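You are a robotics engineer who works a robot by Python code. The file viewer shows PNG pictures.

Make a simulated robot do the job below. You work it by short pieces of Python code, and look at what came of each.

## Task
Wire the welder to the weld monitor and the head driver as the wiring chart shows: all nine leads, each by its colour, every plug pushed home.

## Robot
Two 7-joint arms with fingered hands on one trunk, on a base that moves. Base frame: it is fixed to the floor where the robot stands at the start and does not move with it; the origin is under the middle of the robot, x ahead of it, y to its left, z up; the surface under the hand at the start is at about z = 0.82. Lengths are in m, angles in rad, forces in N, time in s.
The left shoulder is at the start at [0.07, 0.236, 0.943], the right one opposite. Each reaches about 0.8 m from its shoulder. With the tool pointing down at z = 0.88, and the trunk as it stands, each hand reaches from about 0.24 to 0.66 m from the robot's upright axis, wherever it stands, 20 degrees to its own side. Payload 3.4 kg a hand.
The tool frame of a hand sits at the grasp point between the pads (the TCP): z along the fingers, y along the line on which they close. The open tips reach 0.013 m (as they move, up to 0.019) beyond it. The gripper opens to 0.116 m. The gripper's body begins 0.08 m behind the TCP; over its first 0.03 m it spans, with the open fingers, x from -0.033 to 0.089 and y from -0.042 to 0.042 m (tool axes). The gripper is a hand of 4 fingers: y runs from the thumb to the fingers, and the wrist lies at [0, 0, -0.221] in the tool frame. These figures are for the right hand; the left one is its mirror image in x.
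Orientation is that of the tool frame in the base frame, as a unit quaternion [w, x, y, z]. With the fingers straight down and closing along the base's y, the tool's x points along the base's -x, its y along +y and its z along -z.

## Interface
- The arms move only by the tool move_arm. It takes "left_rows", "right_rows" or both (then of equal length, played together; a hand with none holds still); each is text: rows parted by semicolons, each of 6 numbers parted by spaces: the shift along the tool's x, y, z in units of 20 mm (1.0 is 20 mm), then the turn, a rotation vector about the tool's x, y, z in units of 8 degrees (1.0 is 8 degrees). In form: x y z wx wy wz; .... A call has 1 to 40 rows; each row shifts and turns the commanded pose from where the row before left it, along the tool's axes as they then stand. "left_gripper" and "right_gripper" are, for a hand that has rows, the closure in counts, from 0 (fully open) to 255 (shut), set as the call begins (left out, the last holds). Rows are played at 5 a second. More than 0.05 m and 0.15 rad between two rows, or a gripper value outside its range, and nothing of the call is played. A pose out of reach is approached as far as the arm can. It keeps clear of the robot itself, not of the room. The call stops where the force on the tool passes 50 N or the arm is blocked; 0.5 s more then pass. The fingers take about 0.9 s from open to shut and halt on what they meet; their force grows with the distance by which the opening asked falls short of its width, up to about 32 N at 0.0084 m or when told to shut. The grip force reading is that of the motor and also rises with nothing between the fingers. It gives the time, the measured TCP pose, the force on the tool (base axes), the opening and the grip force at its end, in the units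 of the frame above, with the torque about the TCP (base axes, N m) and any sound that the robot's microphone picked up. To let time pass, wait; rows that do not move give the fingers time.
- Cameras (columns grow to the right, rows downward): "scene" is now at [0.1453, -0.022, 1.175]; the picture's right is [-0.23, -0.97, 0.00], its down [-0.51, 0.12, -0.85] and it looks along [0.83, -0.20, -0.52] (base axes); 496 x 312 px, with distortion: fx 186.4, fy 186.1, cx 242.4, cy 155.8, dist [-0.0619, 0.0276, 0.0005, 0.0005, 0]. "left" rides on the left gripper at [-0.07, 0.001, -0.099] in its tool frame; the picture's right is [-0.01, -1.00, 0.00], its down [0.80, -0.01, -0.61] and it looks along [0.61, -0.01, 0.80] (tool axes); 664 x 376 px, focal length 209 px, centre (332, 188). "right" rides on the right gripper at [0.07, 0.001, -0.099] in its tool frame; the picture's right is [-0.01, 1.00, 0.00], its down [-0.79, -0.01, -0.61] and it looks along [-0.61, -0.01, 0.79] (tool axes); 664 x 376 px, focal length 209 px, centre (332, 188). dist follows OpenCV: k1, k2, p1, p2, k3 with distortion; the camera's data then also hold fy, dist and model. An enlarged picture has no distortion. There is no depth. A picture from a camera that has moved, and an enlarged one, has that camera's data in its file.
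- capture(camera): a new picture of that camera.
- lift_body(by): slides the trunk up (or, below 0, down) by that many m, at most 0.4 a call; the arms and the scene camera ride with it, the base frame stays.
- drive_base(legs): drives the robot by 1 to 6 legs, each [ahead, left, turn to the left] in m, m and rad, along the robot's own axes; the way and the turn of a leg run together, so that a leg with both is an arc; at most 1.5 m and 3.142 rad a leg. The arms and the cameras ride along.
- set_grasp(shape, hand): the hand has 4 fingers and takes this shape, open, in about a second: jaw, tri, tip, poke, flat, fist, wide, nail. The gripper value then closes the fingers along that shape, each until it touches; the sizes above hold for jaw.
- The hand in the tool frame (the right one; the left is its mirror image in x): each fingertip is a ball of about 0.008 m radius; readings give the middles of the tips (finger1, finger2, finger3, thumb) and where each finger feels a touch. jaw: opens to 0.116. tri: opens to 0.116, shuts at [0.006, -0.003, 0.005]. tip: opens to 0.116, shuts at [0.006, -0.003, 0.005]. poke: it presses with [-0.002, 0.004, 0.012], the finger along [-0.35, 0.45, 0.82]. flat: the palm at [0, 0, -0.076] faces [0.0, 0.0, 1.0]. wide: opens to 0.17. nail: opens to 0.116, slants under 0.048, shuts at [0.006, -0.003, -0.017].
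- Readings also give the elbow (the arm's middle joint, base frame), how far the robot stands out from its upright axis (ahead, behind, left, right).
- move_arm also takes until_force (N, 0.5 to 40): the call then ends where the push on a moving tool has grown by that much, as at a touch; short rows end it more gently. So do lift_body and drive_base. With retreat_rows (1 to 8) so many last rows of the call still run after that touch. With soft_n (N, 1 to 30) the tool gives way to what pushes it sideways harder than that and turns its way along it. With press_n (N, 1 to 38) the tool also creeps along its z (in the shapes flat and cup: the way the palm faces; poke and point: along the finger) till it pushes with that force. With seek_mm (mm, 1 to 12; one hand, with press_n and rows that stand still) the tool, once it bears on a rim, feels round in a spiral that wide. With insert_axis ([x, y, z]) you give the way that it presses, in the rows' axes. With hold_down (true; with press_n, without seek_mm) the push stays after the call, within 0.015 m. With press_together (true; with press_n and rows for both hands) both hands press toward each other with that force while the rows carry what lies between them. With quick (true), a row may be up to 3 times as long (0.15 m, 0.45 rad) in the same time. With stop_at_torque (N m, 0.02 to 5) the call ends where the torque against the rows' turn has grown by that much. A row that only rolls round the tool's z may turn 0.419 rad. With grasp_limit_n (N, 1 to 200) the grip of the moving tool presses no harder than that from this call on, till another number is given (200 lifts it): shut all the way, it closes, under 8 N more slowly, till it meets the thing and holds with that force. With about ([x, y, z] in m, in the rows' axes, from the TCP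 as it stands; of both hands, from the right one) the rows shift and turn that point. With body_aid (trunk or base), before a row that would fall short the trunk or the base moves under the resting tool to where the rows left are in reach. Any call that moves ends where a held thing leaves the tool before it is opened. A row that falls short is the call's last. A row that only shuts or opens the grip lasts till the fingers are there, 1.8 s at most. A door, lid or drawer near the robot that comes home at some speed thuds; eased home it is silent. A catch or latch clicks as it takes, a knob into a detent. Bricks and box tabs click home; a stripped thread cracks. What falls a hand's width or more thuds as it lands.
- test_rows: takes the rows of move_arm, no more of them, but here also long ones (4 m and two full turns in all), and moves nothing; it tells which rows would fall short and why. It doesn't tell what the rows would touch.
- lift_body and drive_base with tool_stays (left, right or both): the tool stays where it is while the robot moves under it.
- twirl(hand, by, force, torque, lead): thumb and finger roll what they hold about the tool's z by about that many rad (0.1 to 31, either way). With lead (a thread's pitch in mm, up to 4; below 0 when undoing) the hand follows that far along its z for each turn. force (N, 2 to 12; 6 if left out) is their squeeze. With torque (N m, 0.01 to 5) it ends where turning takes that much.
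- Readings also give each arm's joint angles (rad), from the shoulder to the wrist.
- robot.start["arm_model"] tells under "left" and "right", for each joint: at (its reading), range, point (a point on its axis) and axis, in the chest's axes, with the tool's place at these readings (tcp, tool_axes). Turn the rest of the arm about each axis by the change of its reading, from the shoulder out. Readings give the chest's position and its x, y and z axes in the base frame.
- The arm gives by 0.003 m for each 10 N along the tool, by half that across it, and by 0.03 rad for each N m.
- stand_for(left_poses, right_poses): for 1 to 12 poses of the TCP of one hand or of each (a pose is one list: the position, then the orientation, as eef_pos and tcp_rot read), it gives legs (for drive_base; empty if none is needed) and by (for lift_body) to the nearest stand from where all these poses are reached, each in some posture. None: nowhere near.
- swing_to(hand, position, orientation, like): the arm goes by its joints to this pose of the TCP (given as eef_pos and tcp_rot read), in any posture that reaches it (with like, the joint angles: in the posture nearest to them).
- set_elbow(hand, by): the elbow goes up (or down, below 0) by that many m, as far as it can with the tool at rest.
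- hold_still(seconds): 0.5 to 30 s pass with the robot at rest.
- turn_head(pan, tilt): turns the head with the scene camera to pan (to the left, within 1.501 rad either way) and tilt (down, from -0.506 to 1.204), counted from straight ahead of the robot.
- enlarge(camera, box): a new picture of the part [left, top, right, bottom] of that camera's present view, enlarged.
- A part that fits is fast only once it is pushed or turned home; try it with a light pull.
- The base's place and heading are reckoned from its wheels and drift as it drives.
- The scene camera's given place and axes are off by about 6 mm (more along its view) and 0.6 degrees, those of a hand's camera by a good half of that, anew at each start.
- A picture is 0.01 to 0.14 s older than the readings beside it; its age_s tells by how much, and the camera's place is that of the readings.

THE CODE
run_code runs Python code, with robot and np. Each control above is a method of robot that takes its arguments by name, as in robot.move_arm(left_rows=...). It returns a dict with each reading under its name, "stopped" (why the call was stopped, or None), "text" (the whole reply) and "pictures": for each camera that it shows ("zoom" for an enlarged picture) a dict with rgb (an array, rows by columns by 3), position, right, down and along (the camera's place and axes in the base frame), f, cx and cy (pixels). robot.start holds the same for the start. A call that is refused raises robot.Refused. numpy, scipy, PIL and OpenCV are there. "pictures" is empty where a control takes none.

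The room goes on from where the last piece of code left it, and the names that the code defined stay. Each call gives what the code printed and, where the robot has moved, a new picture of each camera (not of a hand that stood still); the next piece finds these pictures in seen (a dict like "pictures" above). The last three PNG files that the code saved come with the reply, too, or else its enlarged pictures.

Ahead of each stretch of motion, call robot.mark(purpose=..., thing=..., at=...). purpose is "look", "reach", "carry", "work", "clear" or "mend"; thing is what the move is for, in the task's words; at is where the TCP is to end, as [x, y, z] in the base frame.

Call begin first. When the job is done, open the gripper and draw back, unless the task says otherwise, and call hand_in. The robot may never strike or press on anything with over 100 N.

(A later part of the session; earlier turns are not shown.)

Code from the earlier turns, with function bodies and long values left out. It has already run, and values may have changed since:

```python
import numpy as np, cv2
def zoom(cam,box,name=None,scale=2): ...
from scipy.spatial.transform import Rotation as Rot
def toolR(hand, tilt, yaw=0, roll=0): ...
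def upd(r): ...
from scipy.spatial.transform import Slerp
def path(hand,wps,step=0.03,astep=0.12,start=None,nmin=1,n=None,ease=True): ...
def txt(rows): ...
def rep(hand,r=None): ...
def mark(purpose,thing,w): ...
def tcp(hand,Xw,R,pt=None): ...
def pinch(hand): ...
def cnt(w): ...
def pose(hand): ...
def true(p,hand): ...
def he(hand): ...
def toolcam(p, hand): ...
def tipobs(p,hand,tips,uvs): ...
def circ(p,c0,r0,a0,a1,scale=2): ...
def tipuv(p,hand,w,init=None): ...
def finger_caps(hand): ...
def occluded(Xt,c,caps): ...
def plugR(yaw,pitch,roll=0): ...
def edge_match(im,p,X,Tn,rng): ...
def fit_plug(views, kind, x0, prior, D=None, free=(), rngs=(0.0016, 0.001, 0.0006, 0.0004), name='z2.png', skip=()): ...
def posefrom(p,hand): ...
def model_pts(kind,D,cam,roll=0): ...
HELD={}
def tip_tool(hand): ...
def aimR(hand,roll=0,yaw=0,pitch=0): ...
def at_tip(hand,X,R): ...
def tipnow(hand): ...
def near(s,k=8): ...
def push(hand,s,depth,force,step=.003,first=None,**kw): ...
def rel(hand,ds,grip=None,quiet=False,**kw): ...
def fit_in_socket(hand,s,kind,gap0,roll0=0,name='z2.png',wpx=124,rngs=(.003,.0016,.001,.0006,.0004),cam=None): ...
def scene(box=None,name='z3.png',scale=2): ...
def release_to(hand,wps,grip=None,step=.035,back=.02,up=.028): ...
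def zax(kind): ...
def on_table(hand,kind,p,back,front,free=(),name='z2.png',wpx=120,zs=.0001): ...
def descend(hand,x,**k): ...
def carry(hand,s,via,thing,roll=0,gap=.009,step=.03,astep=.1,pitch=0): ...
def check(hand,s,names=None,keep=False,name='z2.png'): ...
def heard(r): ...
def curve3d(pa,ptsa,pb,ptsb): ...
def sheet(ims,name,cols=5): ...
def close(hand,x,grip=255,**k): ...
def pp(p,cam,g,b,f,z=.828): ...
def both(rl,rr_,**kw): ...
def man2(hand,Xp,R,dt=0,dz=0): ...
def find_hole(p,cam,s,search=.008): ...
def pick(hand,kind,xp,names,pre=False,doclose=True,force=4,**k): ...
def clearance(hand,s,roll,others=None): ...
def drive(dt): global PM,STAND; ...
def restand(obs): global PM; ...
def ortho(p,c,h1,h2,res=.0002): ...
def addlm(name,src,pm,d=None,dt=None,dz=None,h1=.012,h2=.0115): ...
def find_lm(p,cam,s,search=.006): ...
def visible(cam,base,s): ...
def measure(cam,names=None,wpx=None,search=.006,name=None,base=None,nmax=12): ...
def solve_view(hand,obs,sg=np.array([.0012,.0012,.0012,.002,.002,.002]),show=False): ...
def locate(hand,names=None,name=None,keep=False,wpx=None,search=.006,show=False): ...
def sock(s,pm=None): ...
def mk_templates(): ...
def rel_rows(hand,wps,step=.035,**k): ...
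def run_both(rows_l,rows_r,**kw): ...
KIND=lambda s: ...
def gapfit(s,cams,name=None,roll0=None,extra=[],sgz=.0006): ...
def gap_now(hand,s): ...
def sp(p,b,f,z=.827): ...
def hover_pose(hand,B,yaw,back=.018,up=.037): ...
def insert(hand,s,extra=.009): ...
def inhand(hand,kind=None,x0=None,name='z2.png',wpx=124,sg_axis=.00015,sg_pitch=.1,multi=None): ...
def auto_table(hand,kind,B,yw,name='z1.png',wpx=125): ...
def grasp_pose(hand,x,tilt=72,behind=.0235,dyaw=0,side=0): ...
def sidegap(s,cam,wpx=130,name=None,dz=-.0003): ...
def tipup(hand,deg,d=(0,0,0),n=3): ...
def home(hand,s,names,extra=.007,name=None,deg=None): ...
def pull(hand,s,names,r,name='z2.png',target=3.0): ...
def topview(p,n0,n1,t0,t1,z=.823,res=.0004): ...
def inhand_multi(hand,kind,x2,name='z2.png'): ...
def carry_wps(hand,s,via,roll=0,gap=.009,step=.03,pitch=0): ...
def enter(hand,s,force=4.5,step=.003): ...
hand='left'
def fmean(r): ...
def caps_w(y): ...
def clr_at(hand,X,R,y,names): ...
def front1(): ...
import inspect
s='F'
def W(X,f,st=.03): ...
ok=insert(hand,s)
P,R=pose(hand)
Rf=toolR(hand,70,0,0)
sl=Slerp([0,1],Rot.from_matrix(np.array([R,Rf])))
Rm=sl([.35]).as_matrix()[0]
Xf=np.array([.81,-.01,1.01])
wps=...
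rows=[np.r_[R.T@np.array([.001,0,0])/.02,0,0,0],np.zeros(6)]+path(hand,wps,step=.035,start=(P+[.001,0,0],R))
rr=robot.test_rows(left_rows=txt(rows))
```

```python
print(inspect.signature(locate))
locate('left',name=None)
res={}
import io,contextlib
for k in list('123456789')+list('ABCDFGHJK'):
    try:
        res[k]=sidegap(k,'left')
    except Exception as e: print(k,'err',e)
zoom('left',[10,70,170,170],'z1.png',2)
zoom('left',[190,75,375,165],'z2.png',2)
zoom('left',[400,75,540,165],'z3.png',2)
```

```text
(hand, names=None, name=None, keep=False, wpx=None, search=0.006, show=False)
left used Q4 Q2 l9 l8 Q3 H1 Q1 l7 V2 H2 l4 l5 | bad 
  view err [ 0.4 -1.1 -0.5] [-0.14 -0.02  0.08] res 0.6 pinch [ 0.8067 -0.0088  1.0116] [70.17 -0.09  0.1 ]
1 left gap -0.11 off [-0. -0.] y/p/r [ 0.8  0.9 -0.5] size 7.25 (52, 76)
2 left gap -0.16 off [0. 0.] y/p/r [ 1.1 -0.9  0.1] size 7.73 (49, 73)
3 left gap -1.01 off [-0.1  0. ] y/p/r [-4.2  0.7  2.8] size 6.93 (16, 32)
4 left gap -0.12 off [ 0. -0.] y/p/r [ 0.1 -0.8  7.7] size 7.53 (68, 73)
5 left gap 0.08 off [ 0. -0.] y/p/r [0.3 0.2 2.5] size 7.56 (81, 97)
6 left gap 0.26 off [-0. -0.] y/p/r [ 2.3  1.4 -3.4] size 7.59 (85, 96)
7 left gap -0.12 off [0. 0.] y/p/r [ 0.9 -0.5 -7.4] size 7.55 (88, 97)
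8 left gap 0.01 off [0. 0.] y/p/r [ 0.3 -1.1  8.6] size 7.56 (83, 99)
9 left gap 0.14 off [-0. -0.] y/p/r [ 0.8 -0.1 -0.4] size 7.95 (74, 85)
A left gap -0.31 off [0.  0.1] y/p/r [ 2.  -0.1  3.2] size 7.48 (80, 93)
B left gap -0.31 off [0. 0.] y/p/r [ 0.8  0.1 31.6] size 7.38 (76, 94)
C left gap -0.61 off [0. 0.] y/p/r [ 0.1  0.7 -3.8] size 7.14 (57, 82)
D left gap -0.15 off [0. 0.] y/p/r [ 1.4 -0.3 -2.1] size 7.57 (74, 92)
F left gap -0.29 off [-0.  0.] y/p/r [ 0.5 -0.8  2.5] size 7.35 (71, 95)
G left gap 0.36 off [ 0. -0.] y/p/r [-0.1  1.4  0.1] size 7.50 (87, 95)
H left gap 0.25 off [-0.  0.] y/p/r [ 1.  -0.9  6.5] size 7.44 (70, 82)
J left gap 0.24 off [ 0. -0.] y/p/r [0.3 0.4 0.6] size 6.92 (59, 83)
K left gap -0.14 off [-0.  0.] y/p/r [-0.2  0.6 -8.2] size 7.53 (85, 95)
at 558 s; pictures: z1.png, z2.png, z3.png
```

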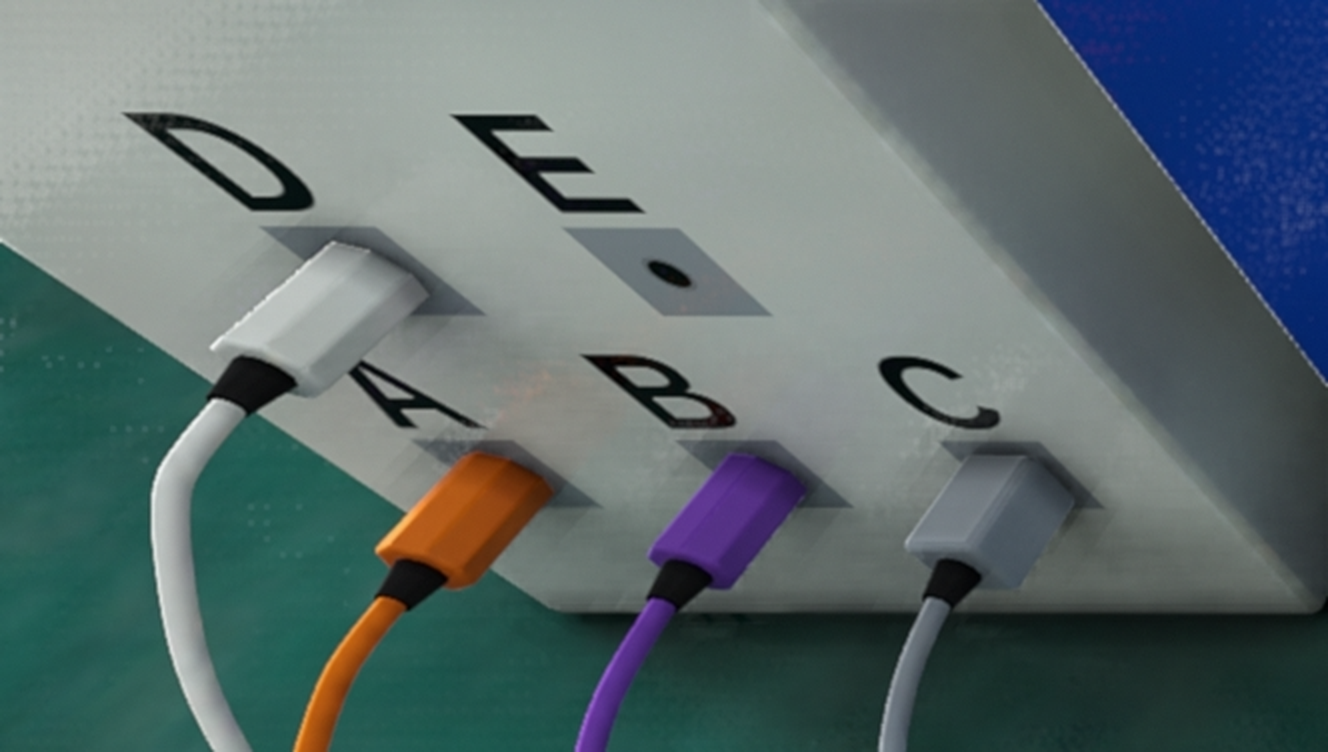

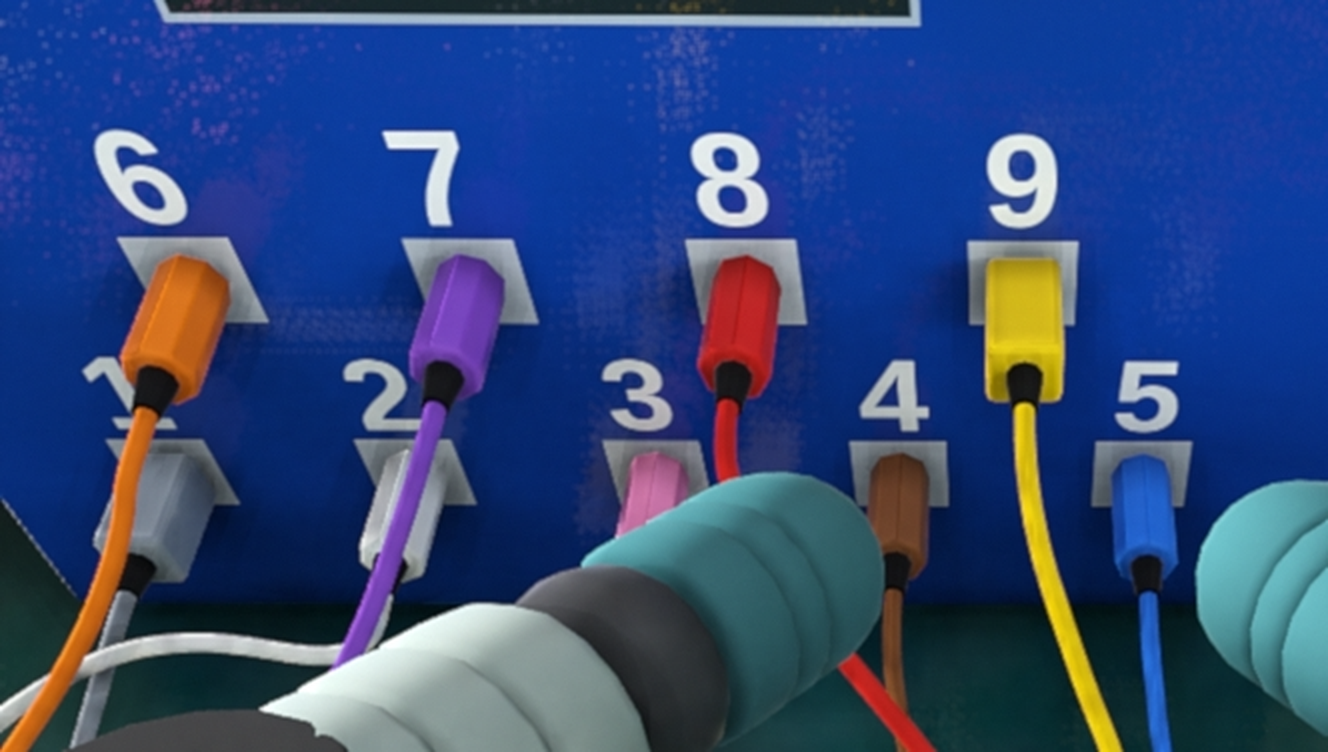

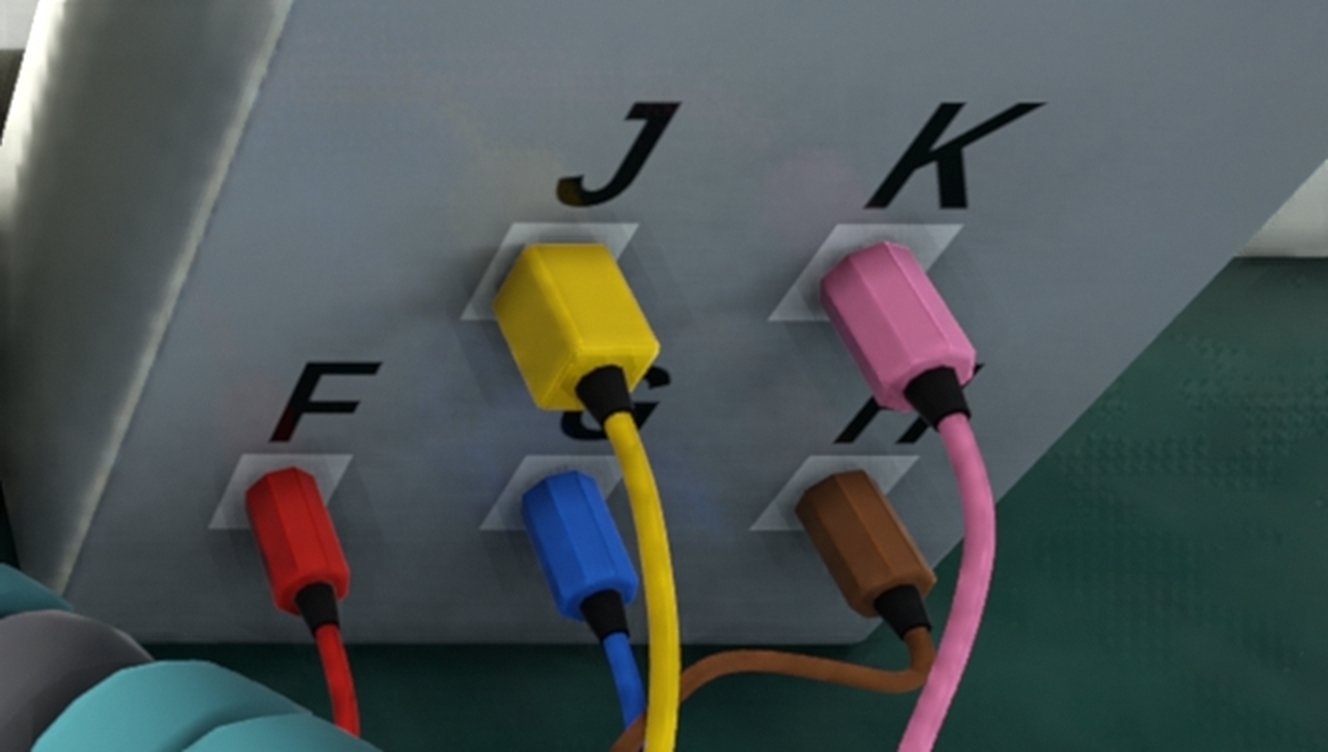

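```python
locate('right',name=None)
for k in list('FGHJK3459'):
    try: sidegap(k,'right')
    except Exception as e: print(k,'err',e)
print(pose('left')[0],pose('right')[0],pinch('right'))
RL=toolR('left',70,0,0);PL=tcp('left',[.75,.12,1.02],RL)
PR,RR_=pose('right');PR2=PR+[-.08,.03,.01]
rl=path('left',[(PL,RL)],step=.035);rr_=path('right',[(PR2,RR_)],n=len(rl))
print(len(rl),len(rr_));print(robot.test_rows(left_rows=txt(rl),right_rows=txt(rr_))['text'][:600])
```

```text
right used H4 H3 lK lH H2 lJ H1 l5 l4 | bad lG lF
  view err [ 0.6 -0.1 -1.1] [ 0.06 -0.05  0.03] res 0.7 pinch [ 0.8483 -0.5378  1.0007] [68.22  8.44  0.  ]
F right gap 0.09 off [0. 0.] y/p/r [ 1.8 -1.8  3.6] size 7.53 (78, 94)
G right gap 0.35 off [-0. -0.] y/p/r [1.7 1.1 0.7] size 7.49 (85, 94)
H right gap -0.09 off [0. 0.] y/p/r [ 1.7 -0.6  9.9] size 7.38 (77, 95)
J right gap -0.16 off [0. 0.] y/p/r [ 0.3  0.8 -5.4] size 7.44 (61, 81)
K right gap -0.11 off [0. 0.] y/p/r [ 0.3  0.1 -8.4] size 7.53 (80, 92)
3 right gap -0.06 off [0. 0.] y/p/r [ 2.2 -0.2  6.8] size 7.70 (62, 76)
4 right gap 0.18 off [0.  0.1] y/p/r [ 2.7 -1.4  7.5] size 7.54 (83, 93)
5 right gap 0.14 off [0. 0.] y/p/r [ 2.3 -0.3  1.8] size 7.53 (76, 93)
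9 right gap -0.22 off [-0.  0.] y/p/r [ 0.4  0.2 -4.1] size 7.81 (55, 65)
[ 0.8085 -0.0088  1.0311] [ 0.8507 -0.5374  1.0202] [ 0.8483 -0.5378  1.0007]
6 6
every row is in reach
left fingertips at the last pose, as now bent (base frame): [[0.768, -0.104, 1.055], [0.755, -0.1, 1.02], [0.742, -0.138, 1.02], [0.755, -0.142, 1.055]]
right fingertips at the last pose, as now bent (base frame): [[0.582, -0.744, 1.046], [0.568, -0.741, 1.011], [0.574, -0.7, 1.011], [0.588, -0.703, 1.047]]
at 558 s; pictures: scene, 2557_zoom.png, 2558_zoom.png, 2559_zoom.png
```

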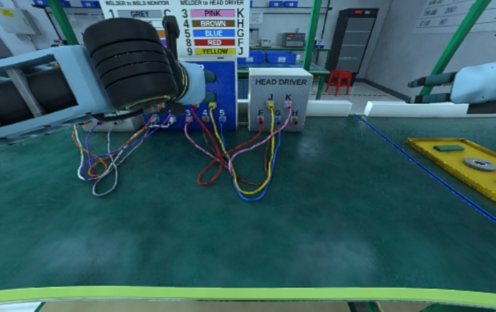

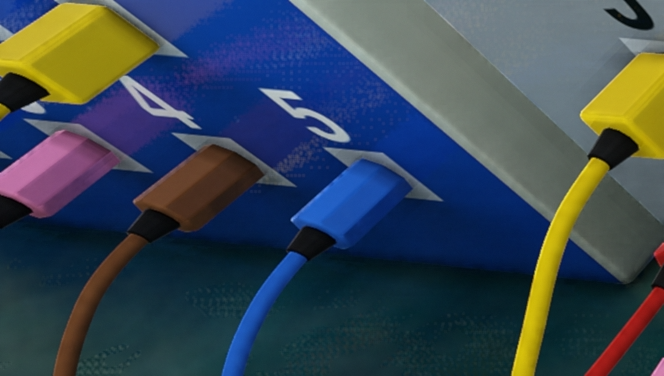

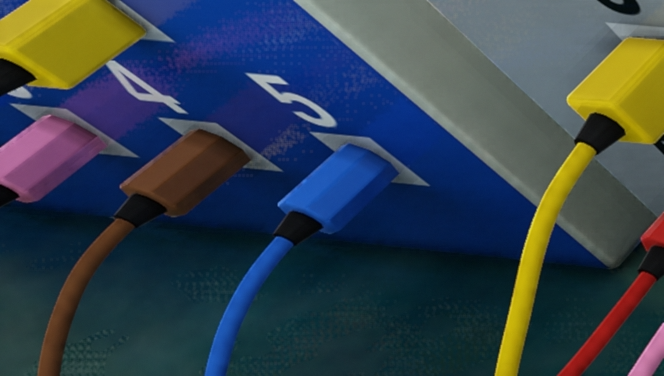

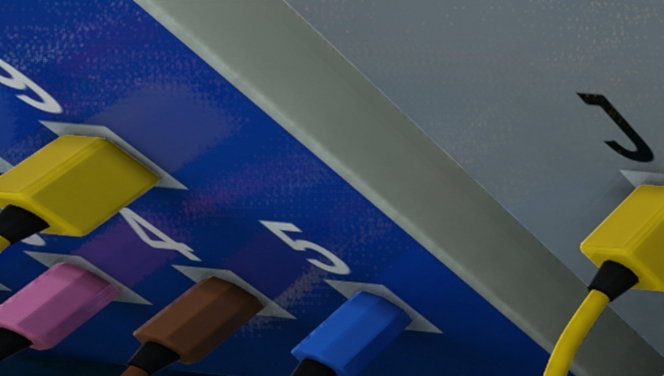

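```python
mark('clear','the wired leads',PL)
r=upd(robot.move_arm(left_rows=txt(rl),right_rows=txt(rr_),left_gripper=0,right_gripper=0));rep('left');rep('right',r);print(heard(r))
scene(None,'z3.png')
zoom('left',[90,50,590,330],'z2.png',2)
```

```text
left P [0.7502 0.1191 1.0394] tilt/yaw/roll [69.78  0.22  0.12] F [-0.2 -0.3  0.2] w 0.1151 gf 0.0 elb [0.43 0.36 0.97] t 560.3
right P [ 0.7704 -0.5075  1.0309] tilt/yaw/roll [67.98  8.33  0.08] F [-0.1  0.9  0. ] w 0.1158 gf 0.0 elb [ 0.35 -0.63  0.92] t 560.3
["left joints allow a turn about the tool's z of: [2.443, -3.491]", "right joints allow a turn about the tool's z of: [4.189, -1.745]"]
[]
at 560 s; pictures: scene, right, left, z3.png, z2.png
```

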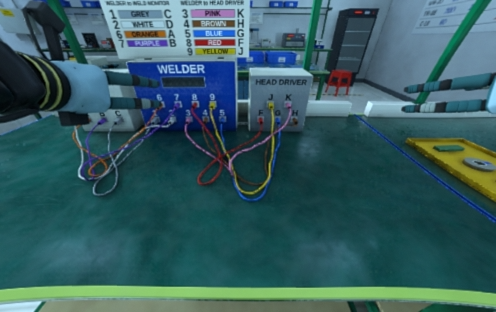

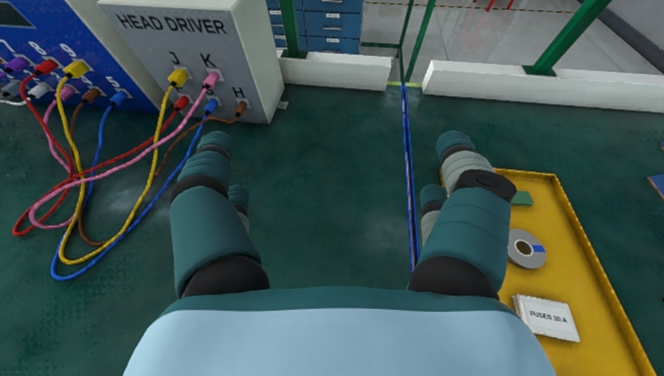

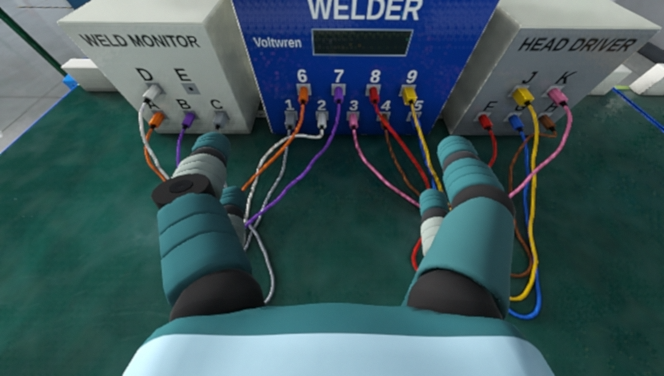

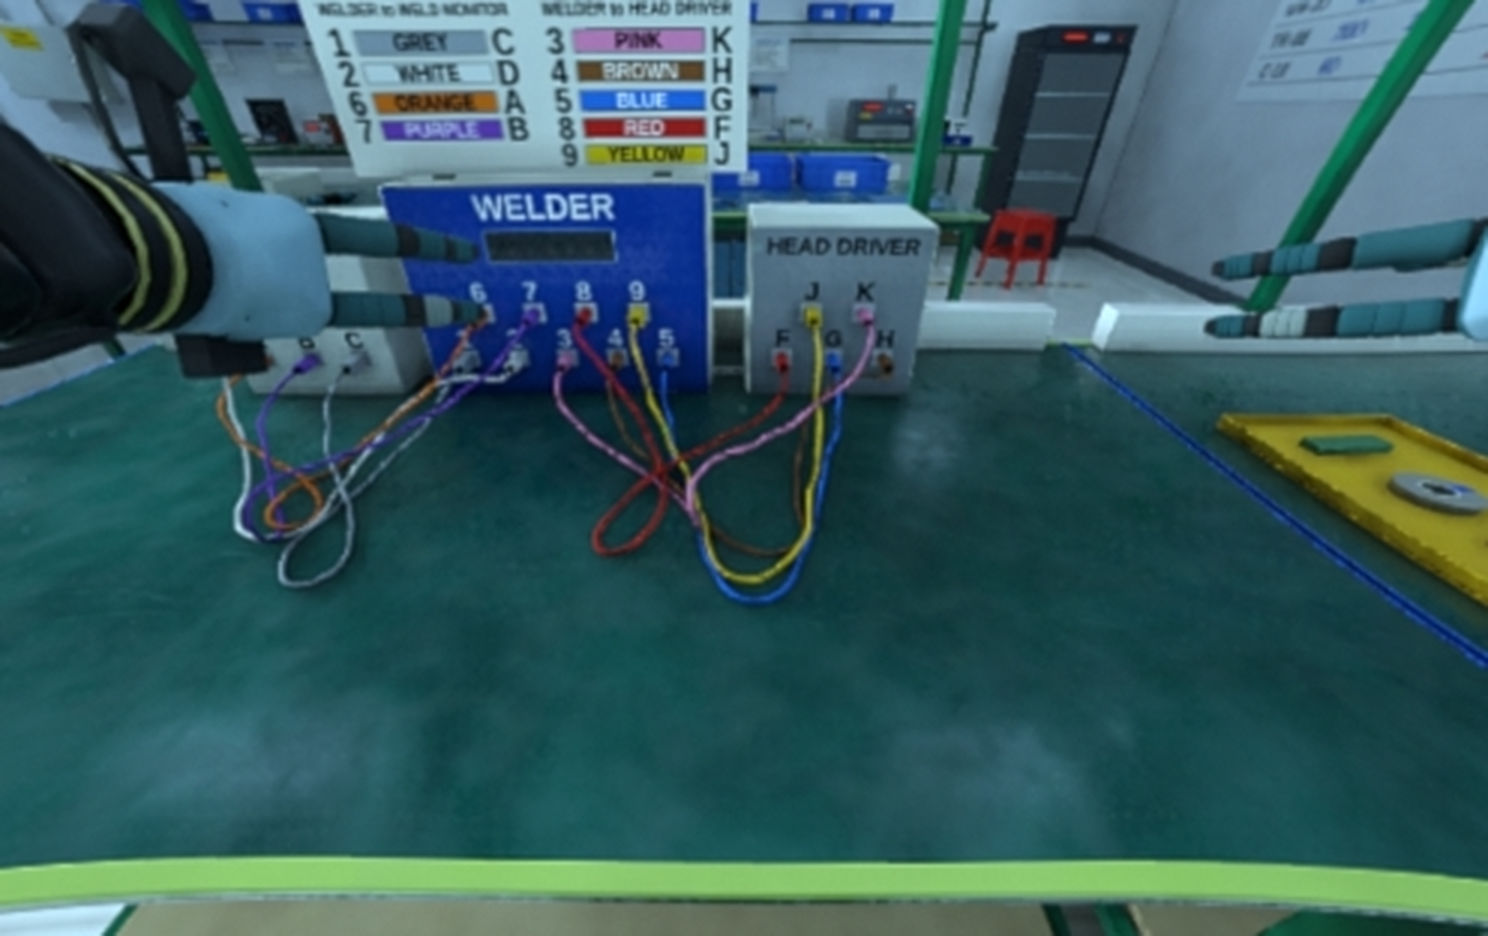

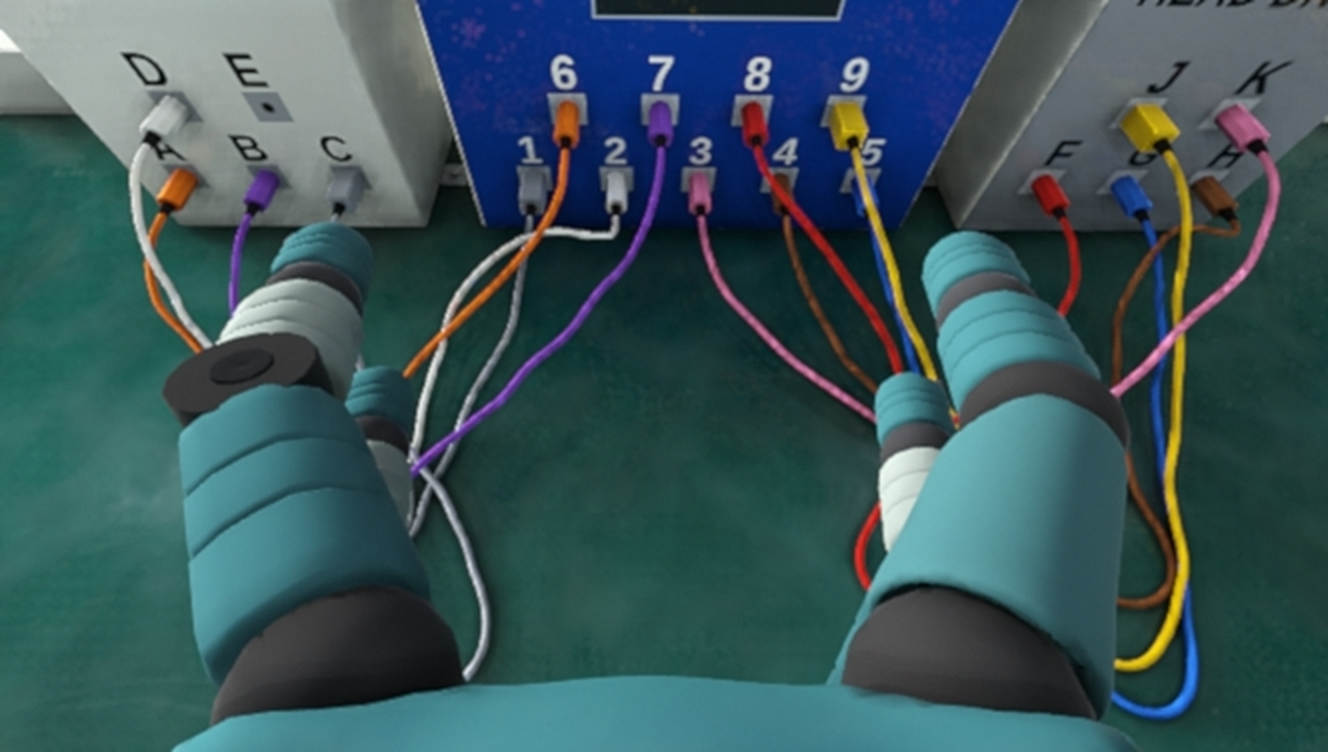

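Request:
hand_in()

```text
Handed in.
```

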